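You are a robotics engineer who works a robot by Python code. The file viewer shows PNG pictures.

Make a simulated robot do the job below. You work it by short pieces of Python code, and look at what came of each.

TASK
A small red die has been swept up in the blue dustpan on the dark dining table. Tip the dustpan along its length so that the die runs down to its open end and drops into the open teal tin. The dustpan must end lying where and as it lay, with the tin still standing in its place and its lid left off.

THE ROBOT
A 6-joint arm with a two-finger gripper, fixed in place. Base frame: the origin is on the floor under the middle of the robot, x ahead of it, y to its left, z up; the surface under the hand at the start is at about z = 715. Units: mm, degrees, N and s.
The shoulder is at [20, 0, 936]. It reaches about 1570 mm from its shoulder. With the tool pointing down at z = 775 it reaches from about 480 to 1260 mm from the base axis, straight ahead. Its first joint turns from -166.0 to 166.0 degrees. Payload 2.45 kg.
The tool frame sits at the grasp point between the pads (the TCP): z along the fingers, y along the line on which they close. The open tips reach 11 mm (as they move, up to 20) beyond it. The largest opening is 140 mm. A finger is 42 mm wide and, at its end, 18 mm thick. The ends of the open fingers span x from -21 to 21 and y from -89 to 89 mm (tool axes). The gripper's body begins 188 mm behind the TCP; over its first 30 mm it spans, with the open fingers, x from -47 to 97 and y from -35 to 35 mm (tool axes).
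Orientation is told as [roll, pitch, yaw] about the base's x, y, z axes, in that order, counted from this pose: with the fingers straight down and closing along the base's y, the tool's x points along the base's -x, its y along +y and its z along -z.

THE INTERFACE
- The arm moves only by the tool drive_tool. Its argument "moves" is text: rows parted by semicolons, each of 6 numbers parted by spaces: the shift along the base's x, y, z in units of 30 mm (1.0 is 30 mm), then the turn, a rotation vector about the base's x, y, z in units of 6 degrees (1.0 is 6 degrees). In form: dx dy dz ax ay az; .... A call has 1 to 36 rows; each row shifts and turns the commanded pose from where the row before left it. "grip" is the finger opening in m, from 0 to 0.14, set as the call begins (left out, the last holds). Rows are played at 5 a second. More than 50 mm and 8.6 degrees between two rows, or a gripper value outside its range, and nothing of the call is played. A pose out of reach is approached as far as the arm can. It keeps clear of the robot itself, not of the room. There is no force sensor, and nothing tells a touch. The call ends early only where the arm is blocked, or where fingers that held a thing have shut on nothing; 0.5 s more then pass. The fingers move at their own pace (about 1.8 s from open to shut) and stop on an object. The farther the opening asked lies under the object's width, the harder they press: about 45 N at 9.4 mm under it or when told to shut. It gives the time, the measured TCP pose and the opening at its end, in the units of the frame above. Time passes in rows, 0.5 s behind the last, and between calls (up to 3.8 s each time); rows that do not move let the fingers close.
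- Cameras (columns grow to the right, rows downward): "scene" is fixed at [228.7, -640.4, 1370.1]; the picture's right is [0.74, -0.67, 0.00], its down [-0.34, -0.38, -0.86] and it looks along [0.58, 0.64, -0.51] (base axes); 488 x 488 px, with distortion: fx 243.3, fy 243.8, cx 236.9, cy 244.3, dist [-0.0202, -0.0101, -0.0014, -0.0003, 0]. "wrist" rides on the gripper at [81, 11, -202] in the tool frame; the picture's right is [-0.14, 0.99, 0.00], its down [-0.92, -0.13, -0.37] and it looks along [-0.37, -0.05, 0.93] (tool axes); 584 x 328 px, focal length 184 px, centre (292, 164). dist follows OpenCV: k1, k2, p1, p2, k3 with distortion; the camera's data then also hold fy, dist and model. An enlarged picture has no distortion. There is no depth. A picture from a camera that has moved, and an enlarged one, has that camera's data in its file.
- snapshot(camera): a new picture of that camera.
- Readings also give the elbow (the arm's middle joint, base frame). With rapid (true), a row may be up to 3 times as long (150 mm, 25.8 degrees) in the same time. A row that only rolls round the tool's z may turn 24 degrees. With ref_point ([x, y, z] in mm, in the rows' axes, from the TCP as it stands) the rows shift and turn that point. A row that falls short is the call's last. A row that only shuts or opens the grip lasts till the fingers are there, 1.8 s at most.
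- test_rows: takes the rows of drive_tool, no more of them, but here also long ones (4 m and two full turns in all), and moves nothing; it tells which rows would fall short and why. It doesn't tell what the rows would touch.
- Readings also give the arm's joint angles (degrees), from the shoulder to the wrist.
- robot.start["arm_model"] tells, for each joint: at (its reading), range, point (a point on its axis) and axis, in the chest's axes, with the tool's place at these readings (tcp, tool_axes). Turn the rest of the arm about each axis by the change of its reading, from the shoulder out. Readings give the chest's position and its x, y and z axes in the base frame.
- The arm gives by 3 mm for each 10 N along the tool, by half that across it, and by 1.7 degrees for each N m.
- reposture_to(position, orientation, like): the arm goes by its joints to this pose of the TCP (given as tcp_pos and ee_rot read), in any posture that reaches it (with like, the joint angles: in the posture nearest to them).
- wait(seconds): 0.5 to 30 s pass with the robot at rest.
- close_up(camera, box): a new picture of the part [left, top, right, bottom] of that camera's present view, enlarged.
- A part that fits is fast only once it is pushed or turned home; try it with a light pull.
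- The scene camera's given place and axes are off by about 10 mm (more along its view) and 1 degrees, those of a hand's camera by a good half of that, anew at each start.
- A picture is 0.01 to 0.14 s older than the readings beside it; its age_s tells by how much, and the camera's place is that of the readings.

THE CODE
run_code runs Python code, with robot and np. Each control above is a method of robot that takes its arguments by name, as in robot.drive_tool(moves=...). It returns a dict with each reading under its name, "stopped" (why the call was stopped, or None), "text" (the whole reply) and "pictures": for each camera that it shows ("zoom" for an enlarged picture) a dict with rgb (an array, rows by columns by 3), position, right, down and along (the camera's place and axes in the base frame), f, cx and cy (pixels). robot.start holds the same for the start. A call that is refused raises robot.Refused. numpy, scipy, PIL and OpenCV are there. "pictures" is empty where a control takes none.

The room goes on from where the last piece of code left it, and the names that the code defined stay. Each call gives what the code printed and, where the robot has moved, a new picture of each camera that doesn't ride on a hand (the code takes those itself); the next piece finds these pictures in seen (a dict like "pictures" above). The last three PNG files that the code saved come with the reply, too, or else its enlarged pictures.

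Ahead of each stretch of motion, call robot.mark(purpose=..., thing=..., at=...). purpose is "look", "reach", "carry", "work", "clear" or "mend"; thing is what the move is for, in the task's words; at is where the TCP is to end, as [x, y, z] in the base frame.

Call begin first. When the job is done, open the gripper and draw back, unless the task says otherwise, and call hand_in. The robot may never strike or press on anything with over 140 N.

Request:
begin()

```text
The code runs in /workdir/runs/start0.
t: 0.0
tcp_pos: [587.7, 437.5, 1085.4]
ee_rot: [0.2, 0.0, 0.1]
finger_gap: 140.0
joint angles: [-39.0, 11.0, 0.0, 105.5, -0.7, 62.5, 39.2]
elbow: [163.0, 115.1, 1613.7]
chest position: [19.1, -1.2, 941.7]
chest axes: [[0.9998, 0.0005, -0.0204], [-0.0005, 1.0, 0.0009], [0.0204, -0.0009, 0.9998]]
at 0 s; pictures: scene
```

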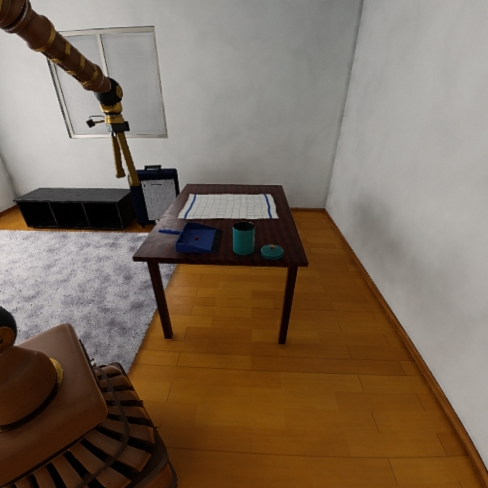

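```python
print(robot.start.keys())
print(robot.start['text'])
print(robot.start['arm_model'])
from PIL import Image
r=robot.close_up(camera="scene", box=[140,190,300,280])
z1=r['pictures']['zoom']; print({k:v for k,v in z1.items() if k!='rgb'}, z1['rgb'].shape)
Image.fromarray(z1['rgb']).save('z1.png')
r=robot.close_up(camera="scene", box=[150,205,230,265])
z2=r['pictures']['zoom']; print({k:v for k,v in z2.items() if k!='rgb'}, z2['rgb'].shape)
Image.fromarray(z2['rgb']).save('z2.png')
r=robot.snapshot(camera="wrist")
w0=r['pictures']['wrist']; print({k:v for k,v in w0.items() if k!='rgb'})
Image.fromarray(w0['rgb']).save('w0.png')
```

```text
dict_keys(['stopped', 'text', 't', 'tcp_pos', 'ee_rot', 'finger_gap', 'joint angles', 'elbow', 'chest position', 'chest axes', 'pictures', 'arm_model'])
t: 0.0
tcp_pos: [587.7, 437.5, 1085.4]
ee_rot: [0.2, 0.0, 0.1]
finger_gap: 140.0
joint angles: [-39.0, 11.0, 0.0, 105.5, -0.7, 62.5, 39.2]
elbow: [163.0, 115.1, 1613.7]
chest position: [19.1, -1.2, 941.7]
chest axes: [[0.9998, 0.0005, -0.0204], [-0.0005, 1.0, 0.0009], [0.0204, -0.0009, 0.9998]]
{'at': [-39.01, 10.96, 0.0, 105.53, -0.68, 62.48, 39.21], 'range': [[-164.0, 164.0], [-84.0, 118.0], [0.0, 0.0], [2.0, 147.0], [-164.0, 164.0], [-115.0, 115.0], [-172.0, 172.0]], 'point': [[5.4, 0.6, -222.0], [1.0, 0.8, -4.8], [27.8, 26.1, 201.9], [127.2, 114.9, 675.9], [267.0, 227.5, 643.2], [530.4, 438.1, 481.6], [533.3, 438.3, 411.6]], 'axis': [[0.0204, -0.0009, -0.9998], [-0.6294, 0.777, -0.0135], [0.0, 0.0, 0.0], [-0.6294, 0.777, -0.0135], [0.7044, 0.563, -0.4322], [-0.6332, 0.7736, -0.0242], [0.041, 0.0024, -0.9992]], 'slides': [False, False, False, False, False, False, False], 'tcp': [543.5, 438.8, 161.8], 'tool_axes': [[-0.9992, -0.0018, -0.041], [-0.0019, 1.0, 0.0023], [0.041, 0.0024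, -0.9992]]}
{'position': array([ 228.7, -640.4, 1370.1]), 'right': array([ 0.7405, -0.672 ,  0.    ]), 'down': array([-0.3432, -0.3782, -0.8598]), 'along': array([ 0.5778,  0.6367, -0.5107]), 'f': 739.6, 'cx': 295.8, 'cy': 271.9, 'age_s': 0.049} (488, 488, 3)
{'position': array([ 228.7, -640.4, 1370.1]), 'right': array([ 0.7405, -0.672 ,  0.    ]), 'down': array([-0.3432, -0.3782, -0.8598]), 'along': array([ 0.5778,  0.6367, -0.5107]), 'f': 1480.2, 'cx': 529.9, 'cy': 300.0, 'age_s': 0.049} (488, 488, 3)
{'position': array([ 507. ,  448.7, 1287.4]), 'right': array([0.135 , 0.9908, 0.0044]), 'down': array([ 0.9208, -0.1271,  0.3687]), 'along': array([ 0.3659, -0.0457, -0.9295]), 'f': 183.7, 'cx': 292.0, 'cy': 164.0, 'age_s': 0.044}
at 0 s; pictures: z1.png, z2.png, w0.png
```

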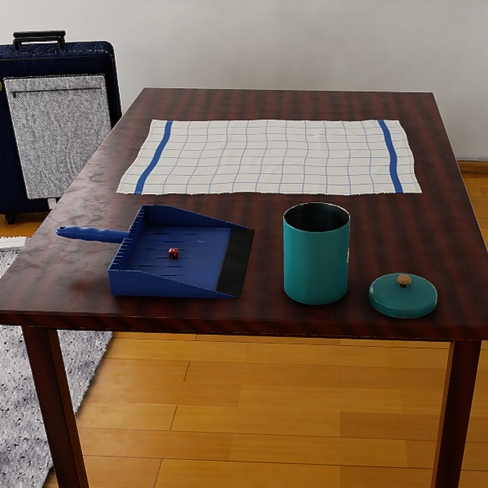

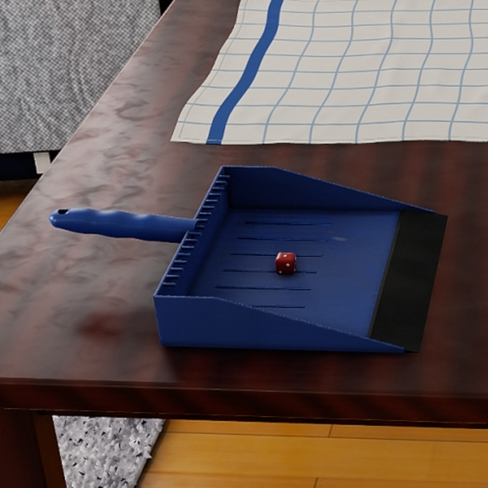

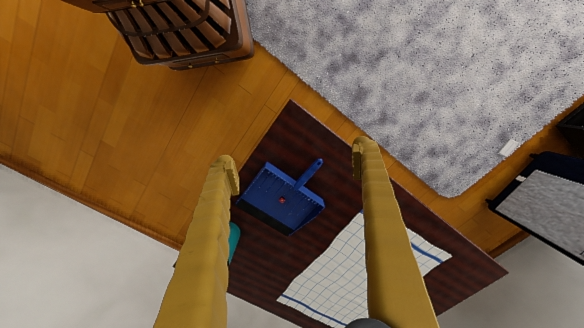

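```python
def info(p): print({k:v for k,v in p.items() if k!='rgb'}, p['rgb'].shape)
def cu(cam,box,name,scale=2):
    r=robot.close_up(camera=cam, box=box)
    p=r['pictures']['zoom']; info(p)
    im=Image.fromarray(p['rgb']); im=im.resize((im.width*scale,im.height*scale),Image.BICUBIC); im.save(name)
    return p
w1=cu('wrist',[225,145,340,245],'w1.png')
z3=cu('scene',[220,210,290,270],'z3.png')
z2=cu('scene',[150,200,230,280],'z2.png')
```

```text
{'position': array([ 507. ,  448.7, 1287.4]), 'right': array([0.135 , 0.9908, 0.0044]), 'down': array([ 0.9208, -0.1271,  0.3687]), 'along': array([ 0.3659, -0.0457, -0.9295]), 'f': 602.7, 'cx': 323.2, 'cy': 62.3, 'age_s': 0.044} (328, 584, 3)
{'position': array([ 228.7, -640.4, 1370.1]), 'right': array([ 0.7405, -0.672 ,  0.    ]), 'down': array([-0.3432, -0.3782, -0.8598]), 'along': array([ 0.5778,  0.6367, -0.5107]), 'f': 1693.4, 'cx': 117.5, 'cy': 273.7, 'age_s': 0.049} (488, 488, 3)
{'position': array([ 228.7, -640.4, 1370.1]), 'right': array([ 0.7405, -0.672 ,  0.    ]), 'down': array([-0.3432, -0.3782, -0.8598]), 'along': array([ 0.5778,  0.6367, -0.5107]), 'f': 1478.4, 'cx': 529.8, 'cy': 269.6, 'age_s': 0.049} (488, 488, 3)
at 0 s; pictures: w1.png, z3.png, z2.png
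```

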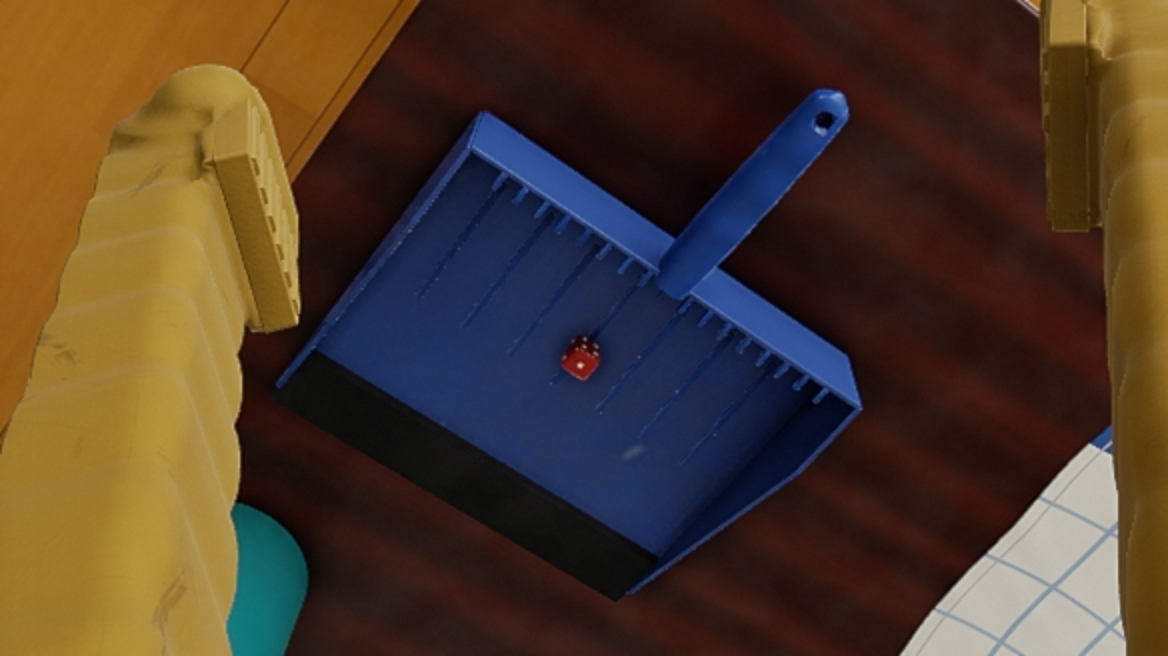

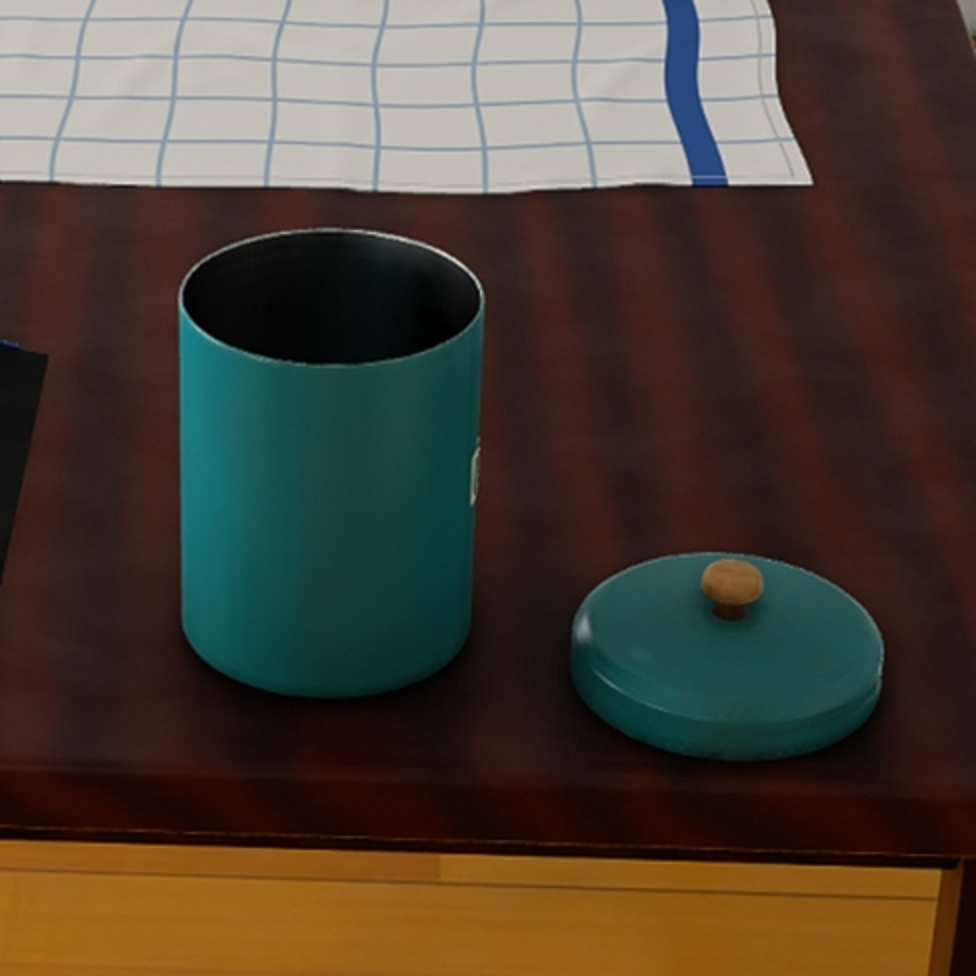

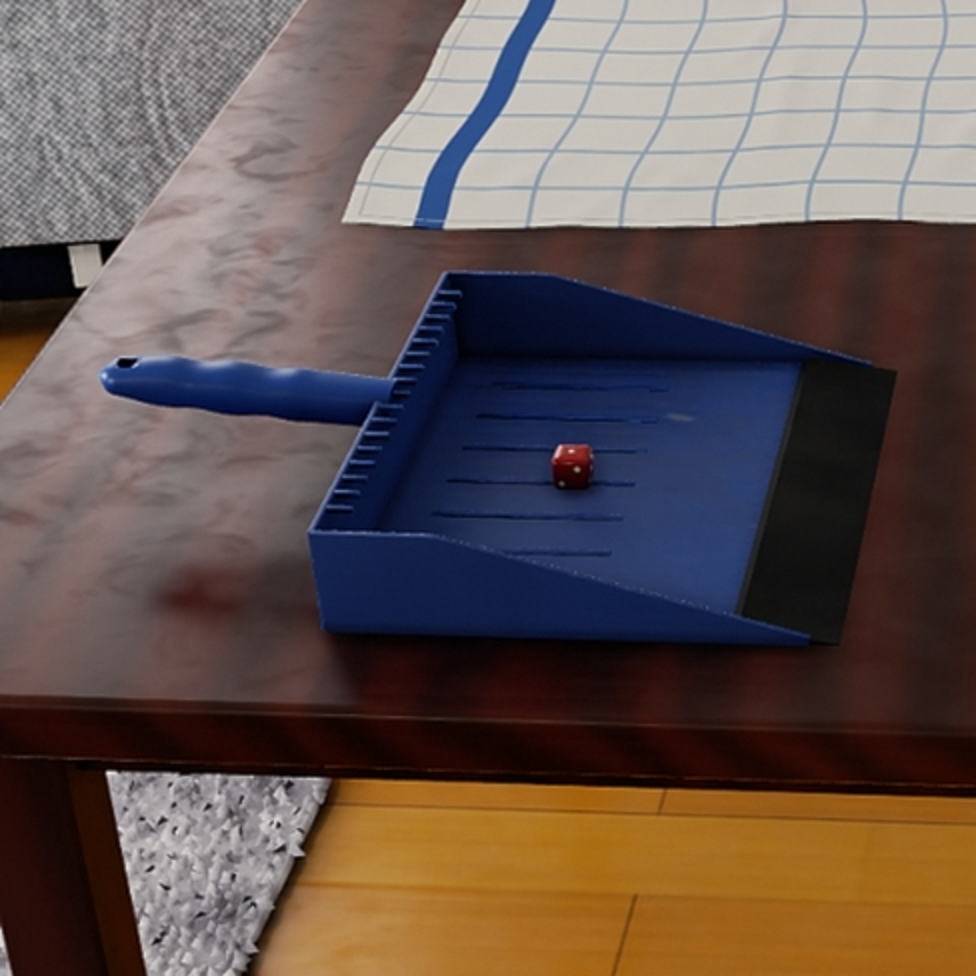

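```python
np.set_printoptions(precision=1,suppress=True)
def ray(p,u,v,s=2):
    u=(u+0.5)/s-0.5; v=(v+0.5)/s-0.5
    d=np.array(p['along'])+np.array(p['right'])*(u-p['cx'])/p['f']+np.array(p['down'])*(v-p['cy'])/p['f']
    return np.array(p['position'],float), d/np.linalg.norm(d)
def onz(p,u,v,z,s=2):
    o,d=ray(p,u,v,s); return o+d*(z-o[2])/d[2]
def tri(*rays):
    A=np.zeros((3,3));b=np.zeros(3)
    for o,d in rays:
        M=np.eye(3)-np.outer(d,d);A+=M;b+=M@o
    x=np.linalg.solve(A,b)
    return x,[round(float(np.linalg.norm(np.cross(x-o,d))),1) for o,d in rays]
def proj(p,X,s=2):
    d=np.array(X)-p['position']; z=d@p['along']
    return np.array([((d@p['right'])/z*p['f']+p['cx']+0.5)*s-0.5,((d@p['down'])/z*p['f']+p['cy']+0.5)*s-0.5])
pts={'ntop':((310,532),(470,148)),'nbot':((326,630),(483,112)),'ftop':((445,272),(860,407)),'nlip':((840,643),(275,398)),'flip':((896,371),(617,601)),'die':((572,452),(580,365)),'hole':((127,362),(824,121)),'nblk':((738,612),(316,349)),'fblk':((804,362),(658,558))}
P={}
for k,(a,b) in pts.items():
    P[k],e=tri(ray(z2,*a),ray(w1,*b)); print(k,P[k],e, onz(z2,*a,715), onz(w1,*b,715))
for a in [(330,698),(183,630),(470,630)]: print(onz(z3,*a,715))
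for z in (830,840,850,860):
    print(z,[onz(z3,*a,z) for a in [(180,298),(484,298),(332,228),(332,366)]])
```

```text
ntop [709.2 339.1 755.7] [6.8, 6.8] [732.3 400.8 715. ] [732.4 328.7 715. ]
nbot [709.7 339.3 707.4] [6.6, 6.6] [696.5 325.8 715. ] [713.8 339.  715. ]
ftop [880.4 511.9 757.7] [5.8, 5.8] [917.1 586.6 715. ] [918.1 516.5 715. ]
nlip [864.8 190.5 706. ] [6.6, 6.6] [847.4 175.6 715. ] [866.8 191.9 715. ]
flip [1034.6  361.2  709. ] [6.0, 6.0] [1018.1  346.7  715. ] [1037.1  360.8  715. ]
die [853.4 367.9 728.2] [6.3, 6.3] [857.5 384.2 715. ] [869.1 364.5 715. ]
hole [714.3 505.7 768. ] [6.0, 6.0] [749.2 603.4 715. ] [742.5 510.4 715. ]
nblk [834.6 223.7 715.8] [3.4, 3.4] [830.8 222.8 715. ] [838.9 222.1 715. ]
fblk [1001.3  390.7  714. ] [5.9, 5.9] [991.2 383.8 715. ] [1008.1  389.7  715. ]
[924.9  77.2 715. ]
[916.4 145.8 715. ]
[993.7  75.7 715. ]
830 [array([942.4, 175.5, 830. ]), array([1022.6,  102.6,  830. ]), array([1022.6,  181.1,  830. ]), array([946.5, 101.2, 830. ])]
840 [array([929.2, 160.4, 840. ]), array([1007.9,   88.9,  840. ]), array([1007.9,  165.9,  840. ]), array([933.2,  87.5, 840. ])]
850 [array([915.9, 145.3, 850. ]), array([993.2,  75.1, 850. ]), array([993.2, 150.7, 850. ]), array([919.9,  73.8, 850. ])]
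860 [array([902.7, 130.1, 860. ]), array([978.5,  61.4, 860. ]), array([978.5, 135.5, 860. ]), array([906.6,  60.1, 860. ])]
at 0 s; pictures: none, as the robot has not moved
```

```python
w2=cu('wrist',[200,85,400,200],'w2.png')
w3=cu('wrist',[260,190,520,328],'w3.png')
z4=cu('scene',[125,140,315,330],'z4.png',3)
```

```text
{'position': array([ 507. ,  448.7, 1287.4]), 'right': array([0.1, 1. , 0. ]), 'down': array([ 0.9, -0.1,  0.4]), 'along': array([ 0.4, -0. , -0.9]), 'f': 524.1, 'cx': 269.2, 'cy': 225.3, 'age_s': 0.044} (328, 584, 3)
{'position': array([ 507. ,  448.7, 1287.4]), 'right': array([0.1, 1. , 0. ]), 'down': array([ 0.9, -0.1,  0.4]), 'along': array([ 0.4, -0. , -0.9]), 'f': 412.7, 'cx': 71.9, 'cy': -40.4, 'age_s': 0.044} (328, 584, 3)
{'position': array([ 228.7, -640.4, 1370.1]), 'right': array([ 0.7, -0.7,  0. ]), 'down': array([-0.3, -0.4, -0.9]), 'along': array([ 0.6,  0.6, -0.5]), 'f': 620.3, 'cx': 287.6, 'cy': 267.3, 'age_s': 0.049} (488, 488, 3)
at 0 s; pictures: w2.png, w3.png, z4.png
```

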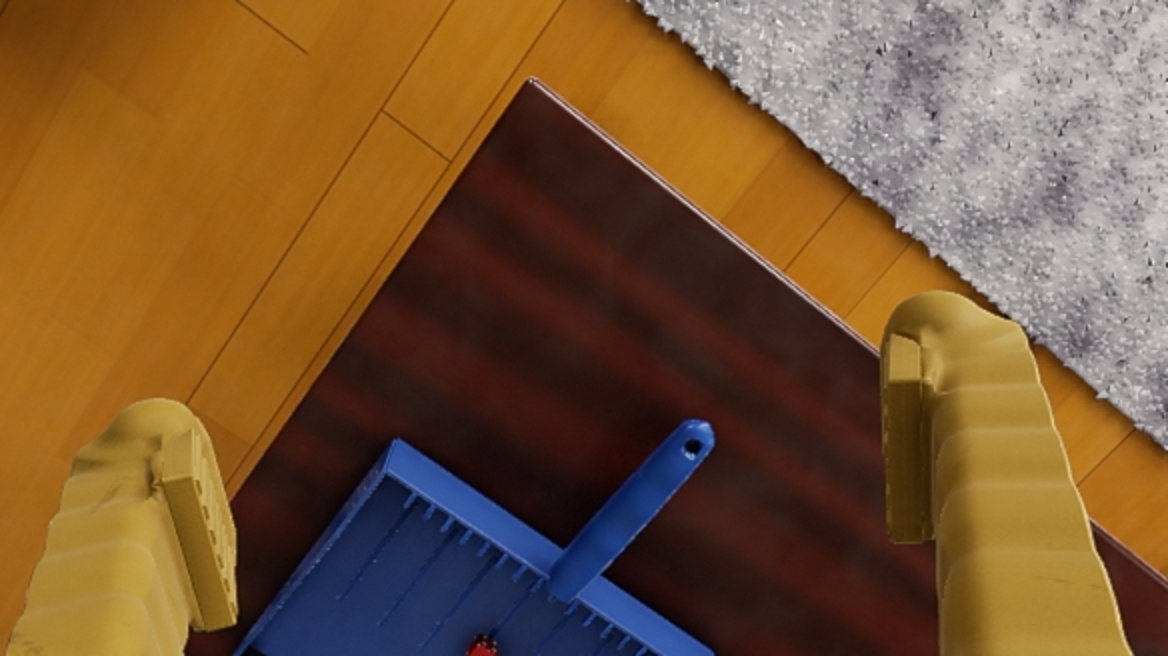

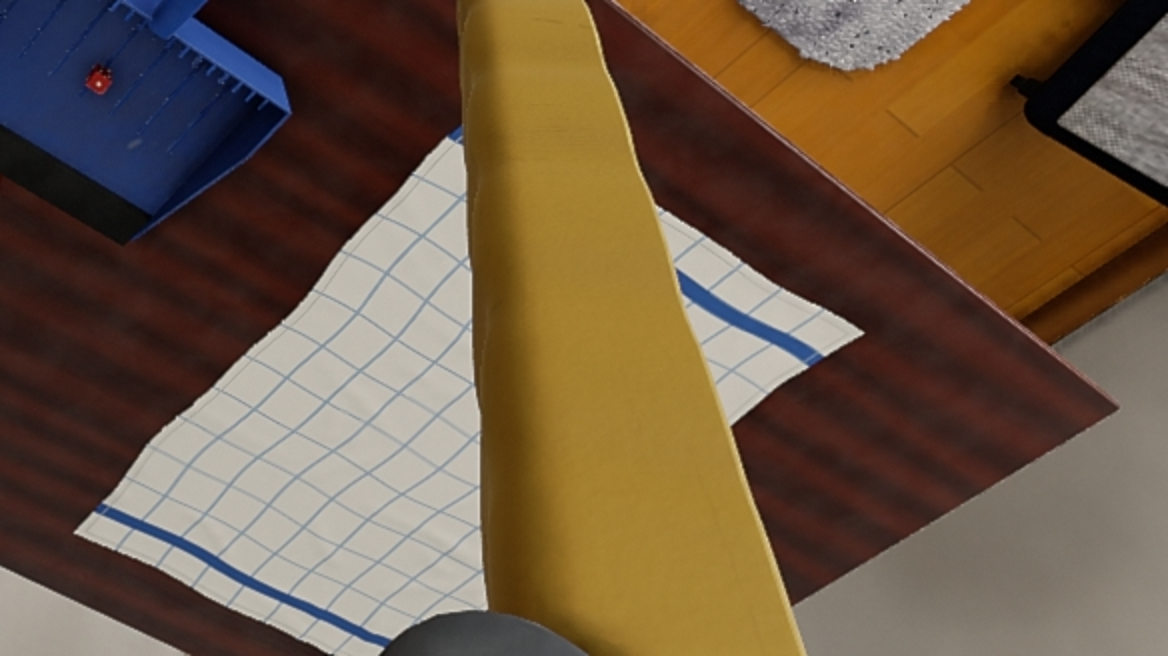

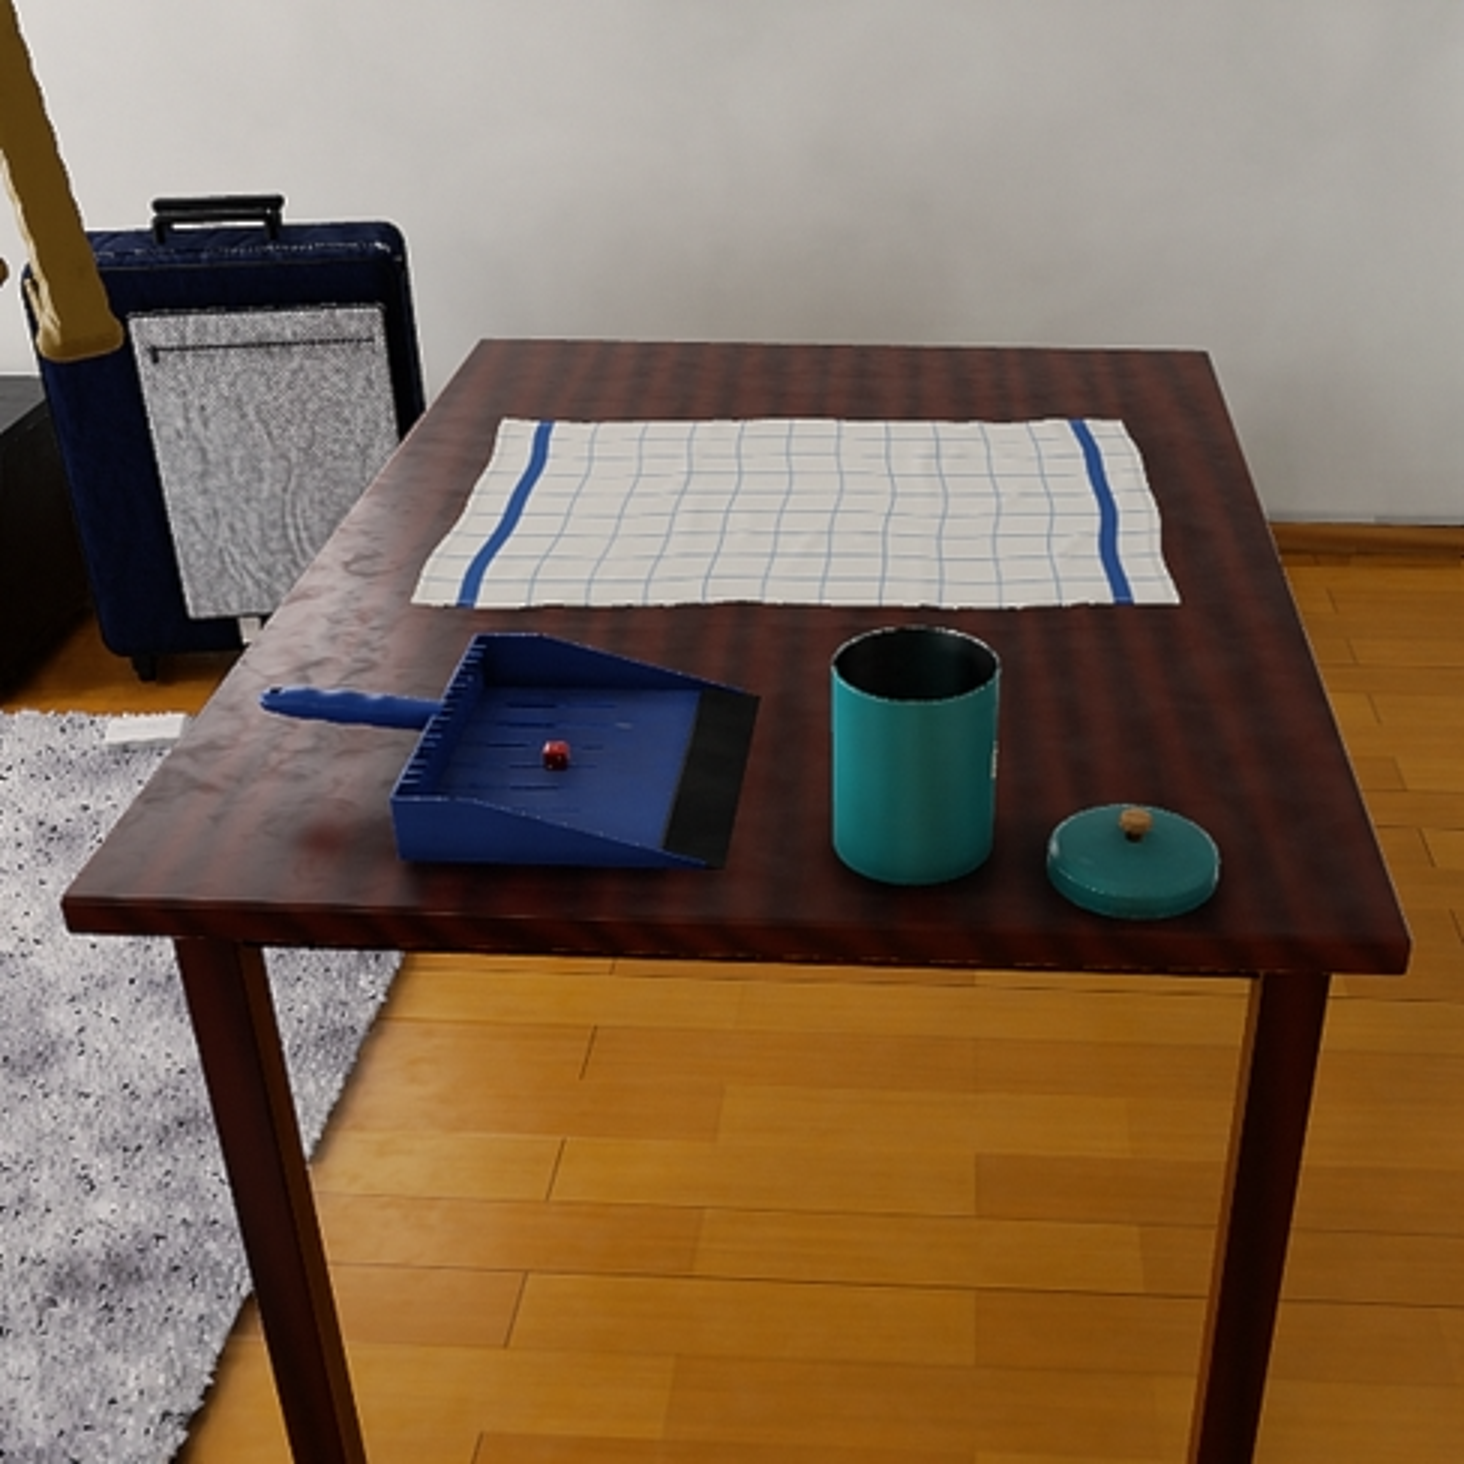

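```python
z5=cu('scene',[80,110,165,195],'z5.png')
z6=cu('scene',[152,212,192,252],'z6.png')
w4=cu('wrist',[280,150,340,200],'w4.png')
```

```text
{'position': array([ 228.7, -640.4, 1370.1]), 'right': array([ 0.7, -0.7,  0. ]), 'down': array([-0.3, -0.4, -0.9]), 'along': array([ 0.6,  0.6, -0.5]), 'f': 1352.4, 'cx': 888.4, 'cy': 759.7, 'age_s': 0.049} (488, 488, 3)
{'position': array([ 228.7, -640.4, 1370.1]), 'right': array([ 0.7, -0.7,  0. ]), 'down': array([-0.3, -0.4, -0.9]), 'along': array([ 0.6,  0.6, -0.5]), 'f': 2953.2, 'cx': 1032.5, 'cy': 392.4, 'age_s': 0.049} (488, 488, 3)
{'position': array([ 507. ,  448.7, 1287.4]), 'right': array([0.1, 1. , 0. ]), 'down': array([ 0.9, -0.1,  0.4]), 'along': array([ 0.4, -0. , -0.9]), 'f': 1205.3, 'cx': 173.9, 'cy': 91.8, 'age_s': 0.044} (328, 584, 3)
at 0 s; pictures: z5.png, z6.png, w4.png
```

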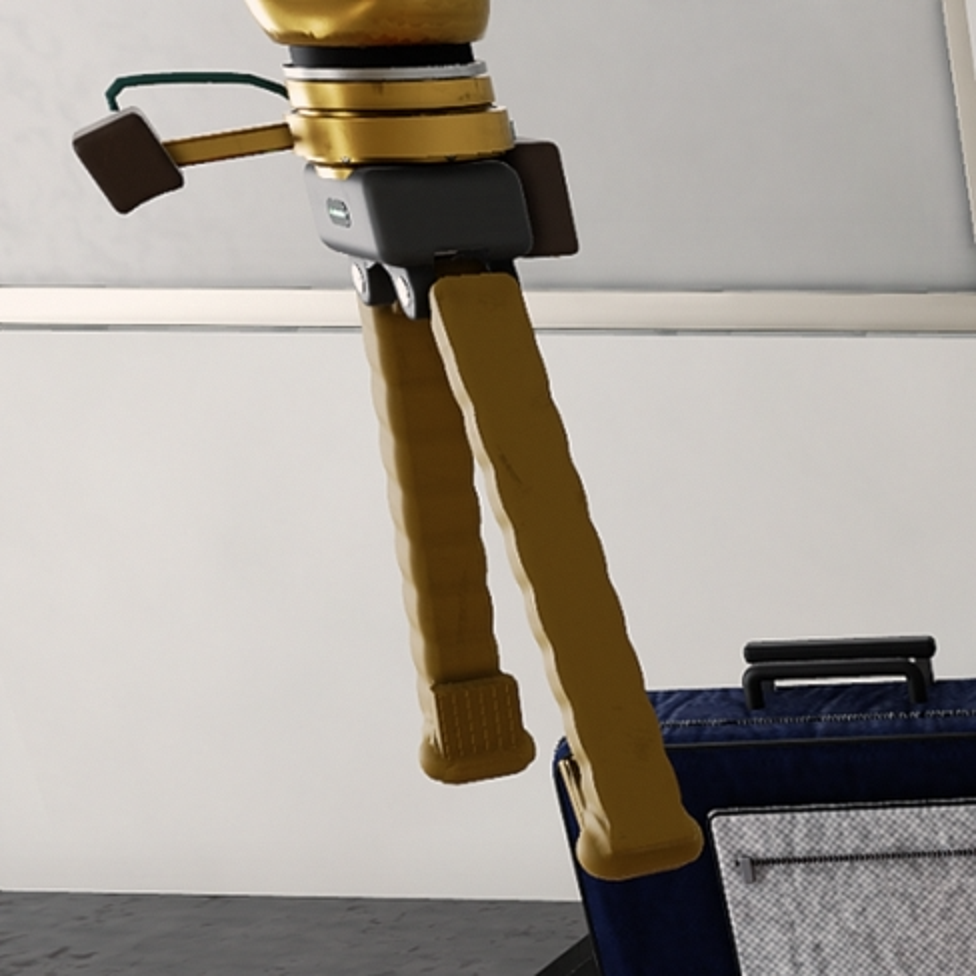

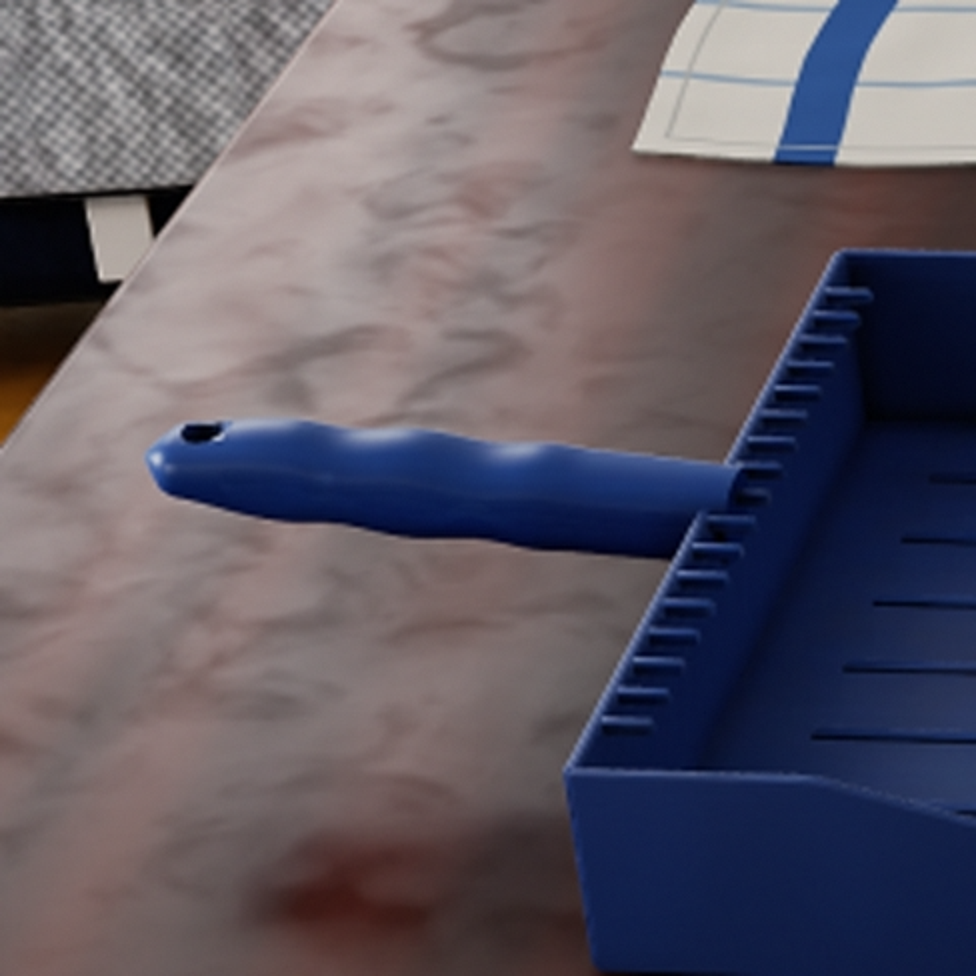

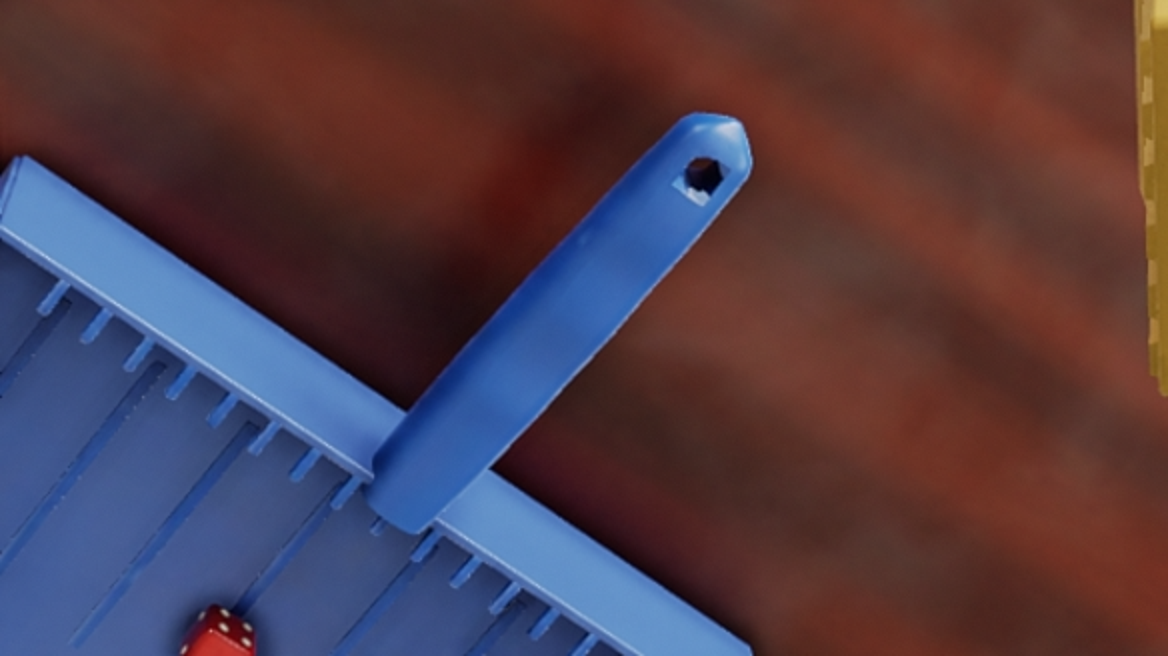

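```python
from scipy.spatial.transform import Rotation as Rot
from scipy.optimize import least_squares
R0=np.diag([-1.,1,-1])
def Rof(e): return Rot.from_euler('xyz',e,degrees=True).as_matrix()@R0
pose0=(np.array(robot.start['tcp_pos']),Rof(robot.start['ee_rot']))
def corr(p,pose,c):
    q=dict(p)
    if pose is None: dR=Rot.from_rotvec(np.radians(c[3:6])).as_matrix(); dt=c[0:3]
    else: dR=Rot.from_rotvec(pose[1]@np.radians(c[9:12])).as_matrix(); dt=pose[1]@c[6:9]
    q['position']=p['position']+dt
    for k in('right','down','along'): q[k]=dR@p[k]
    return q
obs=[]
for k,(a,b) in pts.items():
    if k!='nblk': obs+= [(k,z2,None,a,2)]
    if k!='nblk': obs+=[(k,w1,pose0,b,2)]
obs+=[('tc1',z4,None,(63,897),3),('tc1',w2,pose0,(531,79),2),('tc2',z4,None,(481,339),3),('tc2',w3,pose0,(1119,407),2),
('tw1',z4,None,(503,419),3),('tw1',w3,pose0,(864,333),2),('tw2',z3,None,(812,184),2),('tw2',w3,pose0,(75,532),2),('tc3',z4,None,(1207,351),3),('tc4',z4,None,(1410,937),3)]
known=[(pose0[0]+pose0[1]@np.array([0,80,3]),z5,None,(478,760),2,2.0),(pose0[0]+pose0[1]@np.array([0,-80,3]),z5,None,(640,852),2,2.0)]
ontable={'tc1':0,'tc2':0,'tc3':0,'tc4':0,'tw1':1.5,'tw2':1.5,'nlip':1,'flip':1,'nbot':1}
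def ba():
    names=sorted({o[0] for o in obs}); X0=[]
    for n in names:
        rs=[ray(o[1],*o[3],o[4]) for o in obs if o[0]==n]
        X0.append(tri(*rs)[0] if len(rs)>1 else rs[0][0]+rs[0][1]*(715-rs[0][0][2])/rs[0][1][2])
    sig=np.array([8]*3+[.7]*3+[4]*3+[.45]*3)
    def f(x,pr=False):
        c=x[:12]; zt=x[12]; X=dict(zip(names,x[13:].reshape(-1,3))); r=list(c/sig)+[(zt-715)/4]
        for n,p,pose,uv,s in obs:
            o,d=ray(corr(p,pose,c),*uv,s); e=np.cross(X[n]-o,d); r+=list(e/(0.5+np.linalg.norm(X[n]-o)/1500))
            if pr and np.linalg.norm(e)>1.5: print('res',n,'scene' if pose is None else 'wrist',np.linalg.norm(e).round(1))
        for Y,p,pose,uv,s,sg in known:
            o,d=ray(corr(p,pose,c),*uv,s); e=np.cross(Y-o,d); r+=list(e/sg)
            if pr: print('known',np.linalg.norm(e).round(1))
        for n,h in ontable.items(): r.append((X[n][2]-zt-h)/1.0)
        return np.array(r)
    s=least_squares(f,np.r_[np.zeros(12),715,np.ravel(X0)]); f(s.x,True)
    X=dict(zip(names,s.x[13:].reshape(-1,3)))
    print('c',s.x[:12].round(2).tolist(),'zt',s.x[12]); 
    for n in names: print(n,X[n])
    return s.x[:12],s.x[12],X
c,zt,X=ba()
def rows_str(rows): return '; '.join(' '.join(f'{v:.4f}' for v in r) for r in rows)
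def row(p0,Ra,p1,Rb): return np.r_[(p1-p0)/30,np.degrees(Rot.from_matrix(Rb@Ra.T).as_rotvec())/6]
seq=[pose0,(np.array([765,455,850.]),Rof([0,0,-44])),(np.array([765,455,750.]),Rof([0,0,-44])),(np.array([765,455,920.]),Rof([0,0,-44])),(np.array([750,320,920.]),Rof([0,0,-44])),(np.array([840,230,1100.]),Rof([0,50,-44]))]
print(robot.test_rows(moves=rows_str([row(*a,*b) for a,b in zip(seq,seq[1:])]))['text'])
```

```text
known 0.4
known 0.8
c [8.27, 2.47, 8.6, -0.18, -0.07, -0.21, -0.8, -1.74, 0.28, -0.0, -0.09, 0.33] zt 712.5908506008535
die [858.8 363.4 733.3]
fblk [1006.9  385.4  718.5]
flip [1040.1  355.7  713.6]
ftop [886.6 507.  762.1]
hole [720.2 501.2 773.7]
nbot [715.2 335.8 713.5]
nlip [868.7 186.5 712.9]
ntop [714.8 335.6 761.5]
tc1 [529.7 442.5 712.8]
tc2 [1385.5 1297.3  712.5]
tc3 [1997.4  683.4  712.6]
tc4 [1135.2 -164.2  712.6]
tw1 [1243.6 1027.5  714.3]
tw2 [1414.7  246.9  714.4]
every row is in reach
at 0 s; pictures: scene
```

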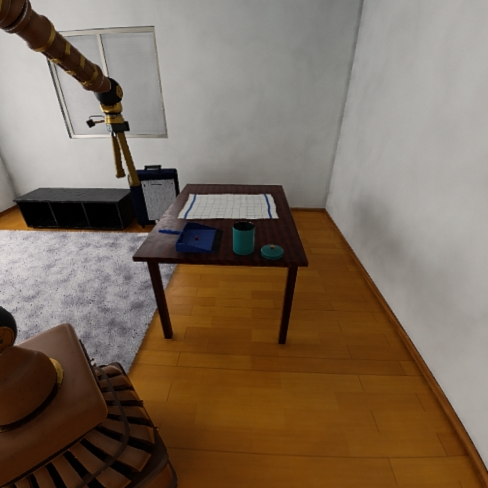

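```python
cmd=[pose0[0].copy(),pose0[1].copy()]
def ease(n):
    t=np.arange(1,n+1)/n; return t*t*(3-2*t)
def interp(a,b,ss):
    rv=Rot.from_matrix(b[1]@a[1].T).as_rotvec()
    return [(a[0]+(b[0]-a[0])*s,Rot.from_rotvec(rv*s).as_matrix()@a[1]) for s in ss]
def play(poses,grip=None):
    global last,cmd
    seq=[tuple(cmd)]+list(poses)
    kw={} if grip is None else {'grip':grip}
    last=robot.drive_tool(moves=rows_str([row(*a,*b) for a,b in zip(seq,seq[1:])]),**kw)
    cmd=[poses[-1][0].copy(),poses[-1][1].copy()]
    print(last['stopped'],last['t'],last['tcp_pos'],last['ee_rot'],last['finger_gap'],last['joint angles'])
    return (np.array(last['tcp_pos']),Rof(last['ee_rot']))
robot.mark(purpose="reach",thing="blue dustpan's handle",at=[771,451,755])
pose1=play(interp(cmd,(np.array([771,451,830.]),Rof([0,0,-44.8])),ease(13)),grip=0.075)
w5=robot.snapshot(camera='wrist')['pictures']['wrist']
Image.fromarray(w5['rgb']).resize((1168,656),Image.BICUBIC).save('w5.png')
w6=cu('wrist',[170,100,420,270],'w6.png',3)
z7=cu('scene',[150,170,230,250],'z7.png')
```

```text
None 3.1 [770.7, 449.9, 828.8] [0.1, 0.3, -44.7] 75.3 [-31.7, 32.8, 0.0, 100.0, -0.6, 46.2, 76.9]
{'position': array([ 721.6,  515.7, 1031.9]), 'right': array([0.8, 0.6, 0. ]), 'down': array([ 0.6, -0.7,  0.4]), 'along': array([ 0.2, -0.3, -0.9]), 'f': 354.5, 'cx': 286.2, 'cy': 123.5, 'age_s': 0.038} (328, 584, 3)
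{'position': array([ 228.7, -640.4, 1370.1]), 'right': array([ 0.7, -0.7,  0. ]), 'down': array([-0.3, -0.4, -0.9]), 'along': array([ 0.6,  0.6, -0.5]), 'f': 1478.4, 'cx': 529.8, 'cy': 452.5, 'age_s': 0.044} (488, 488, 3)
at 3 s; pictures: scene, w5.png, w6.png, z7.png
```

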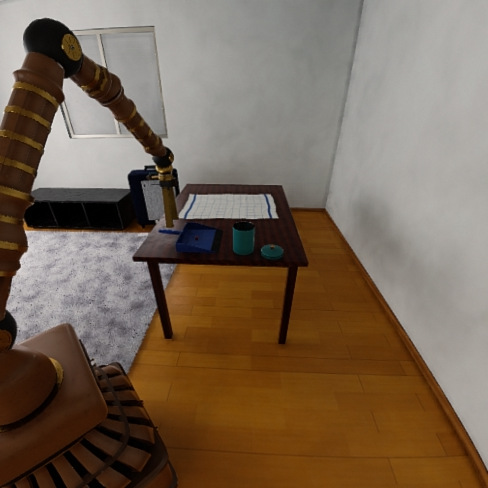

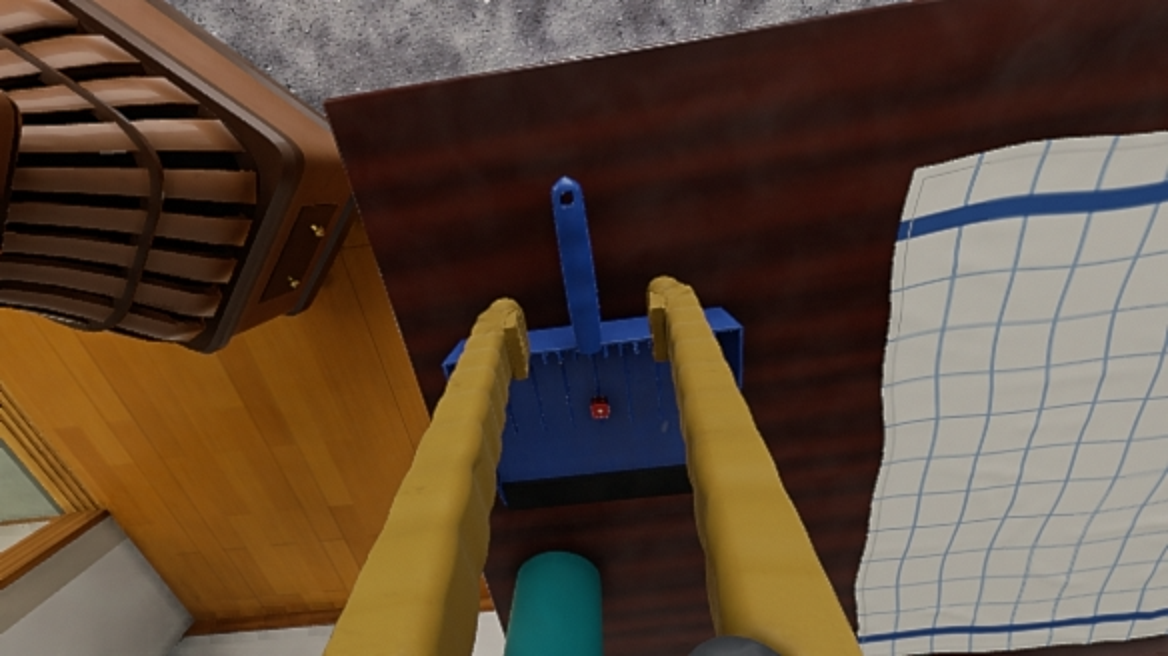

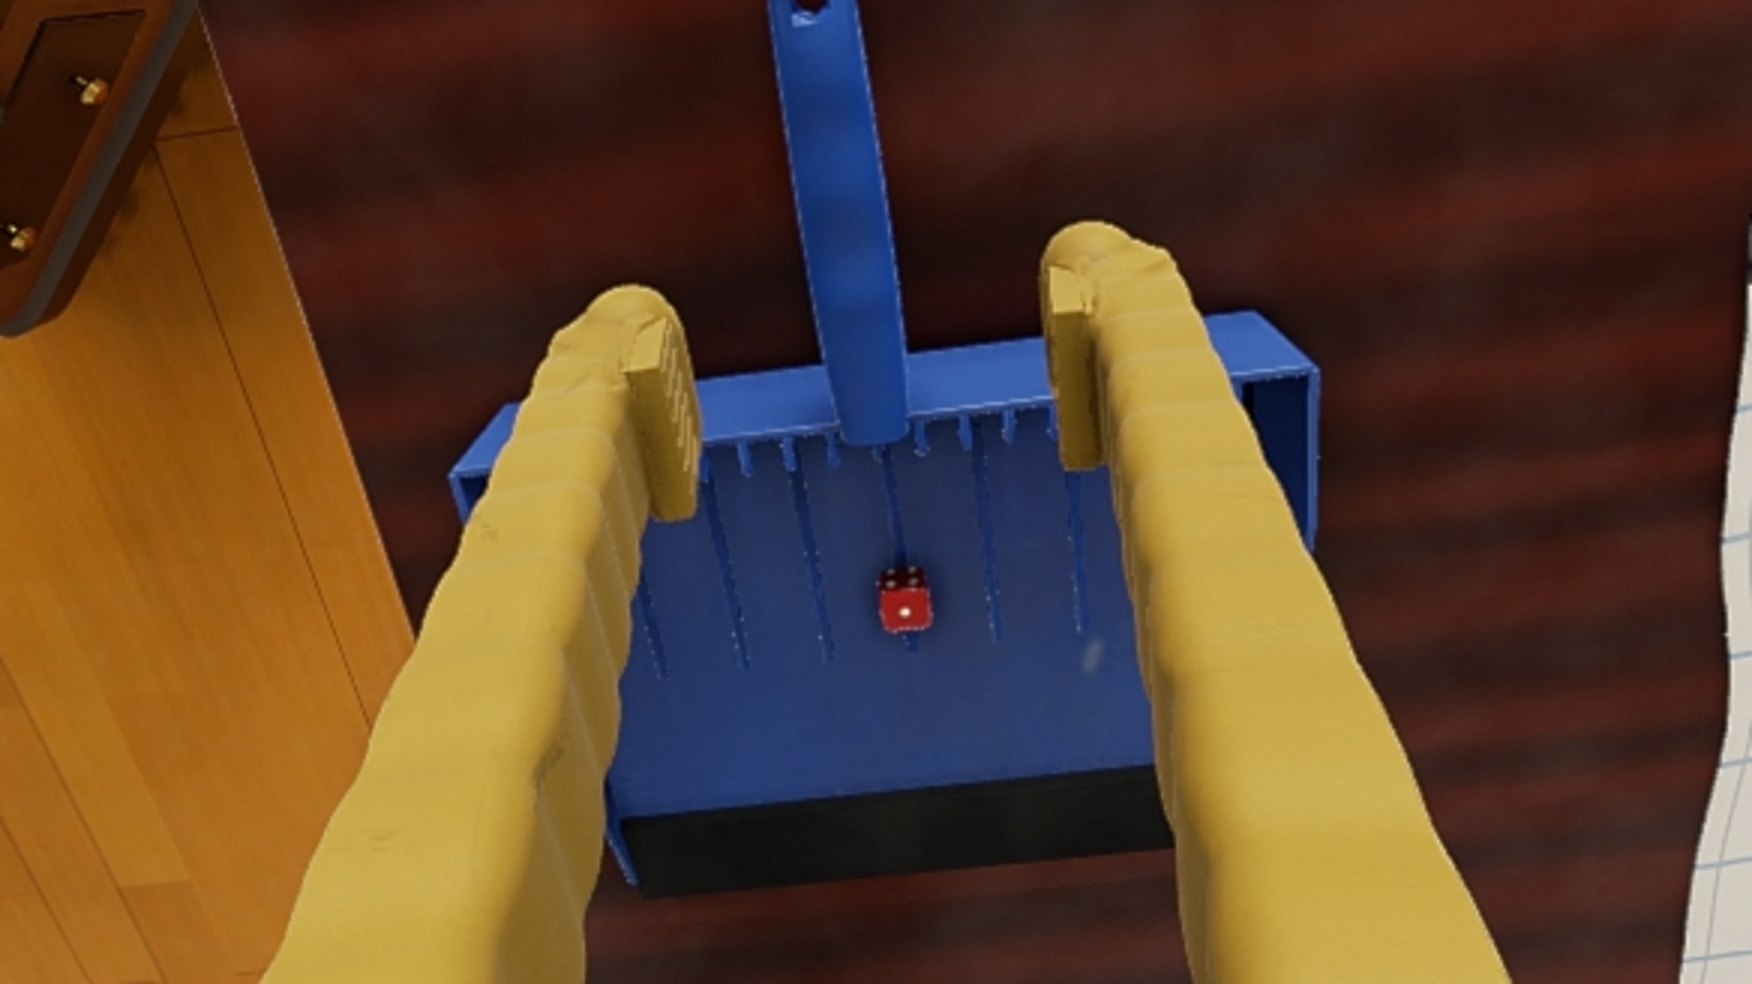

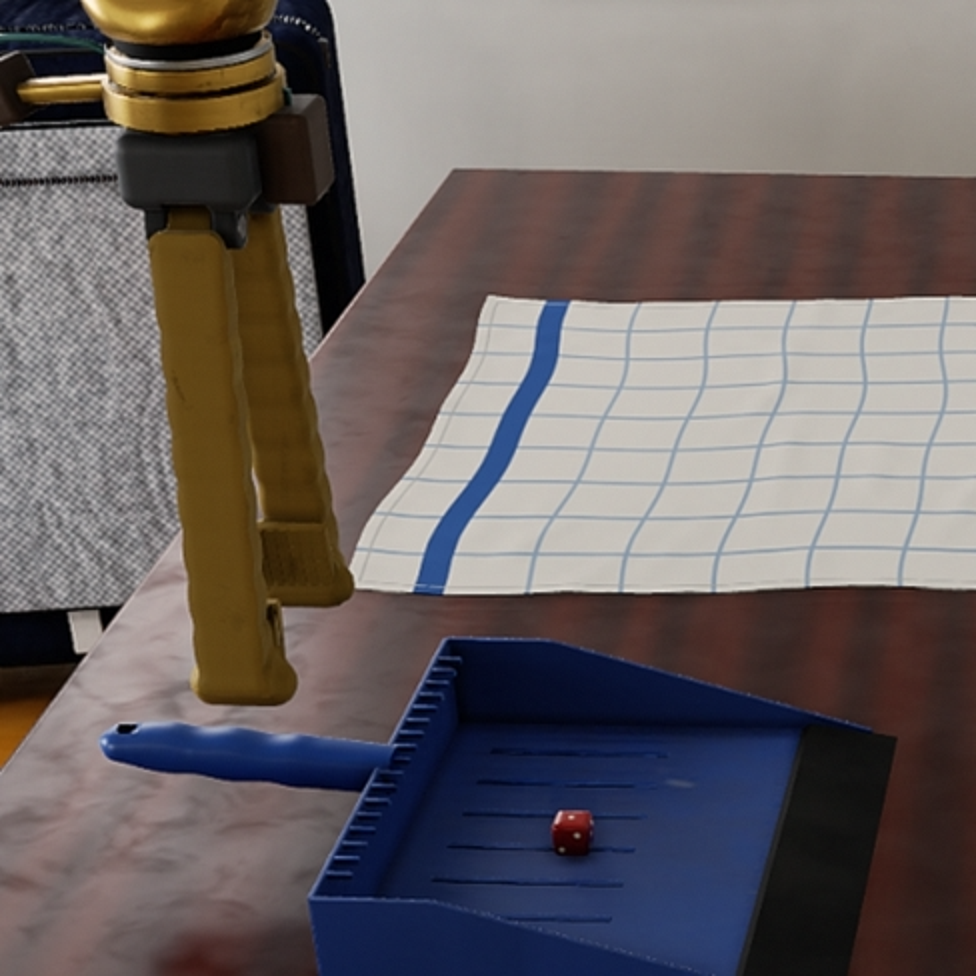

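```python
obs+=[('ntop',w6,pose1,(449,474),3),('ftop',w6,pose1,(1319,368),3),('die',w6,pose1,(904,611),3),('nlip',w6,pose1,(641,897),3),('hole',w5,pose1,(567,198),2),('tc1',w5,pose1,(324,101),2),
('tw3',w5,pose1,(914,168),2),('tw3',z2,None,(341,222),2),('fbot',w6,pose1,(1254,311),3),('fbot',w1,pose0,(848,355),2)]
ontable.update(tw3=1.5,fbot=1)
known+=[(pose1[0]+pose1[1]@np.array([0,-47,9]),z7,None,(245,682),2,2.0)]
c,zt,X=ba()
# pad corners in the tool frame (symmetry check)
W6=corr(w6,pose1,c)
for a,b in [((660,366),(1055,311)),((694,516),(1066,468))]:
    out=[]
    for uv in (a,b):
        o,d=ray(W6,*uv,3); o=pose1[1].T@(o-pose1[0]); d=pose1[1].T@d
        out.append(o+d*(-13-o[2])/d[2])
    print(out)
# tin
Z3=corr(z3,None,c); W5=corr(w5,pose1,c)
rim=[(179,300),(485,300),(332,228),(332,367),(220,252),(440,250),(225,347),(440,347)]
bot=[(330,698),(250,685),(410,683),(200,658),(455,655)]
def ft(x):
    r=[np.linalg.norm(onz(Z3,*a,x[3])[:2]-x[:2])-x[2] for a in rim]
    r+=[np.linalg.norm(onz(Z3,*a,zt+2)[:2]-x[:2])-x[2]+0.5 for a in bot]
    r+=[np.linalg.norm(onz(W5,*a,zt+2)[:2]-x[:2])-x[2]+0.5 for a in [(556,551)]]
    for a in [(510,620),(602,620)]:
        o,d=ray(W5,*a); d2=d[:2]/np.linalg.norm(d[:2]); v=x[:2]-o[:2]; r.append(abs(v[0]*d2[1]-v[1]*d2[0])-x[2])
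    return r
s=least_squares(ft,[965,115,53,850]); tin=s.x; print('tin',tin,s.fun)
# handle profile on pan's mid plane
B=(X['ntop']+X['ftop'])/2; lat=X['ftop']-X['ntop']; lat[2]=0; lat/=np.linalg.norm(lat); fw=np.array([lat[1],-lat[0],0]); print(B,np.degrees(np.arctan2(fw[1],fw[0])))
Z6=corr(z6,None,c)
for a in [(660,458),(660,556),(540,444),(540,548),(420,430),(420,537),(290,422),(290,521)]:
    o,d=ray(Z6,*a); Y=o+d*((B-o)@lat)/(d@lat); print(a,((Y-B)@fw).round(1),Y[2].round(1))
for a in [(797,220),(888,210),(815,320),(902,310),(780,100),(874,90)]:
    Y=onz(W6,*a,760,3); print(a,((Y-B)@fw).round(1),((Y-B)@lat).round(1))
print('tcp',(pose1[0]-B)@fw,(pose1[0]-B)@lat,'die',(X['die']-B)@fw,(X['die']-B)@lat)
z8=cu('scene',[188,220,228,260],'z8.png')
```

```text
res nlip wrist 2.3
res tc1 wrist 1.6
res nlip wrist 1.6
known 0.7
known 1.5
known 1.4
c [11.16, 6.59, 9.81, -0.26, 0.2, -0.17, -2.36, 0.73, -0.86, 0.31, 0.33, 0.55] zt 713.3239305780444
die [854.6 361.7 734. ]
fblk [1001.8  383.2  718.8]
fbot [882.7 505.6 714.3]
flip [1034.4  353.5  714.2]
ftop [884.1 505.4 761.9]
hole [717.8 500.5 773.5]
nbot [711.9 334.6 714.4]
nlip [862.3 184.2 714.6]
ntop [711.3 334.7 762.6]
tc1 [527.9 442.8 712.8]
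tc2 [1370.3 1278.3  713.2]
tc3 [1971.6  669.2  713.3]
tc4 [1128.8 -163.4  713.3]
tw1 [1232.9 1016.1  715. ]
tw2 [1404.1  244.2  714.8]
tw3 [922.9 680.1 714.9]
[array([ 12.5, -36.8, -13. ]), array([ 12.6,  39.2, -13. ])]
[array([-20.6, -37.1, -13. ]), array([-20.6,  38.7, -13. ])]
tin [975.3 122.   52.9 848.3] [ 0.1  0.4  0.9  0.2 -1.3  0.5  0.5 -0.2  0.1 -0.1 -0.6  0.7 -0.2  0.2
 -0.5 -0.6]
[797.7 420.  762.2] -45.34584443240551
(660, 458) -11.5 769.3
(660, 556) -14.5 744.5
(540, 444) -37.9 772.0
(540, 548) -41.5 745.7
(420, 430) -64.4 774.8
(420, 537) -68.3 747.8
(290, 422) -93.3 776.0
(290, 521) -97.2 751.0
(797, 220) -58.7 -12.5
(888, 210) -58.1 11.4
(815, 320) -31.0 -12.0
(902, 310) -30.6 11.6
(780, 100) -89.5 -11.9
(874, 90) -88.7 11.8
tcp -40.19741652483133 1.8046122825271638 die 81.46590399602961 -0.5036769636261997
{'position': array([ 228.7, -640.4, 1370.1]), 'right': array([ 0.7, -0.7,  0. ]), 'down': array([-0.3, -0.4, -0.9]), 'along': array([ 0.6,  0.6, -0.5]), 'f': 2967.6, 'cx': 596.9, 'cy': 296.0, 'age_s': 0.044} (488, 488, 3)
at 3 s; pictures: z8.png
```

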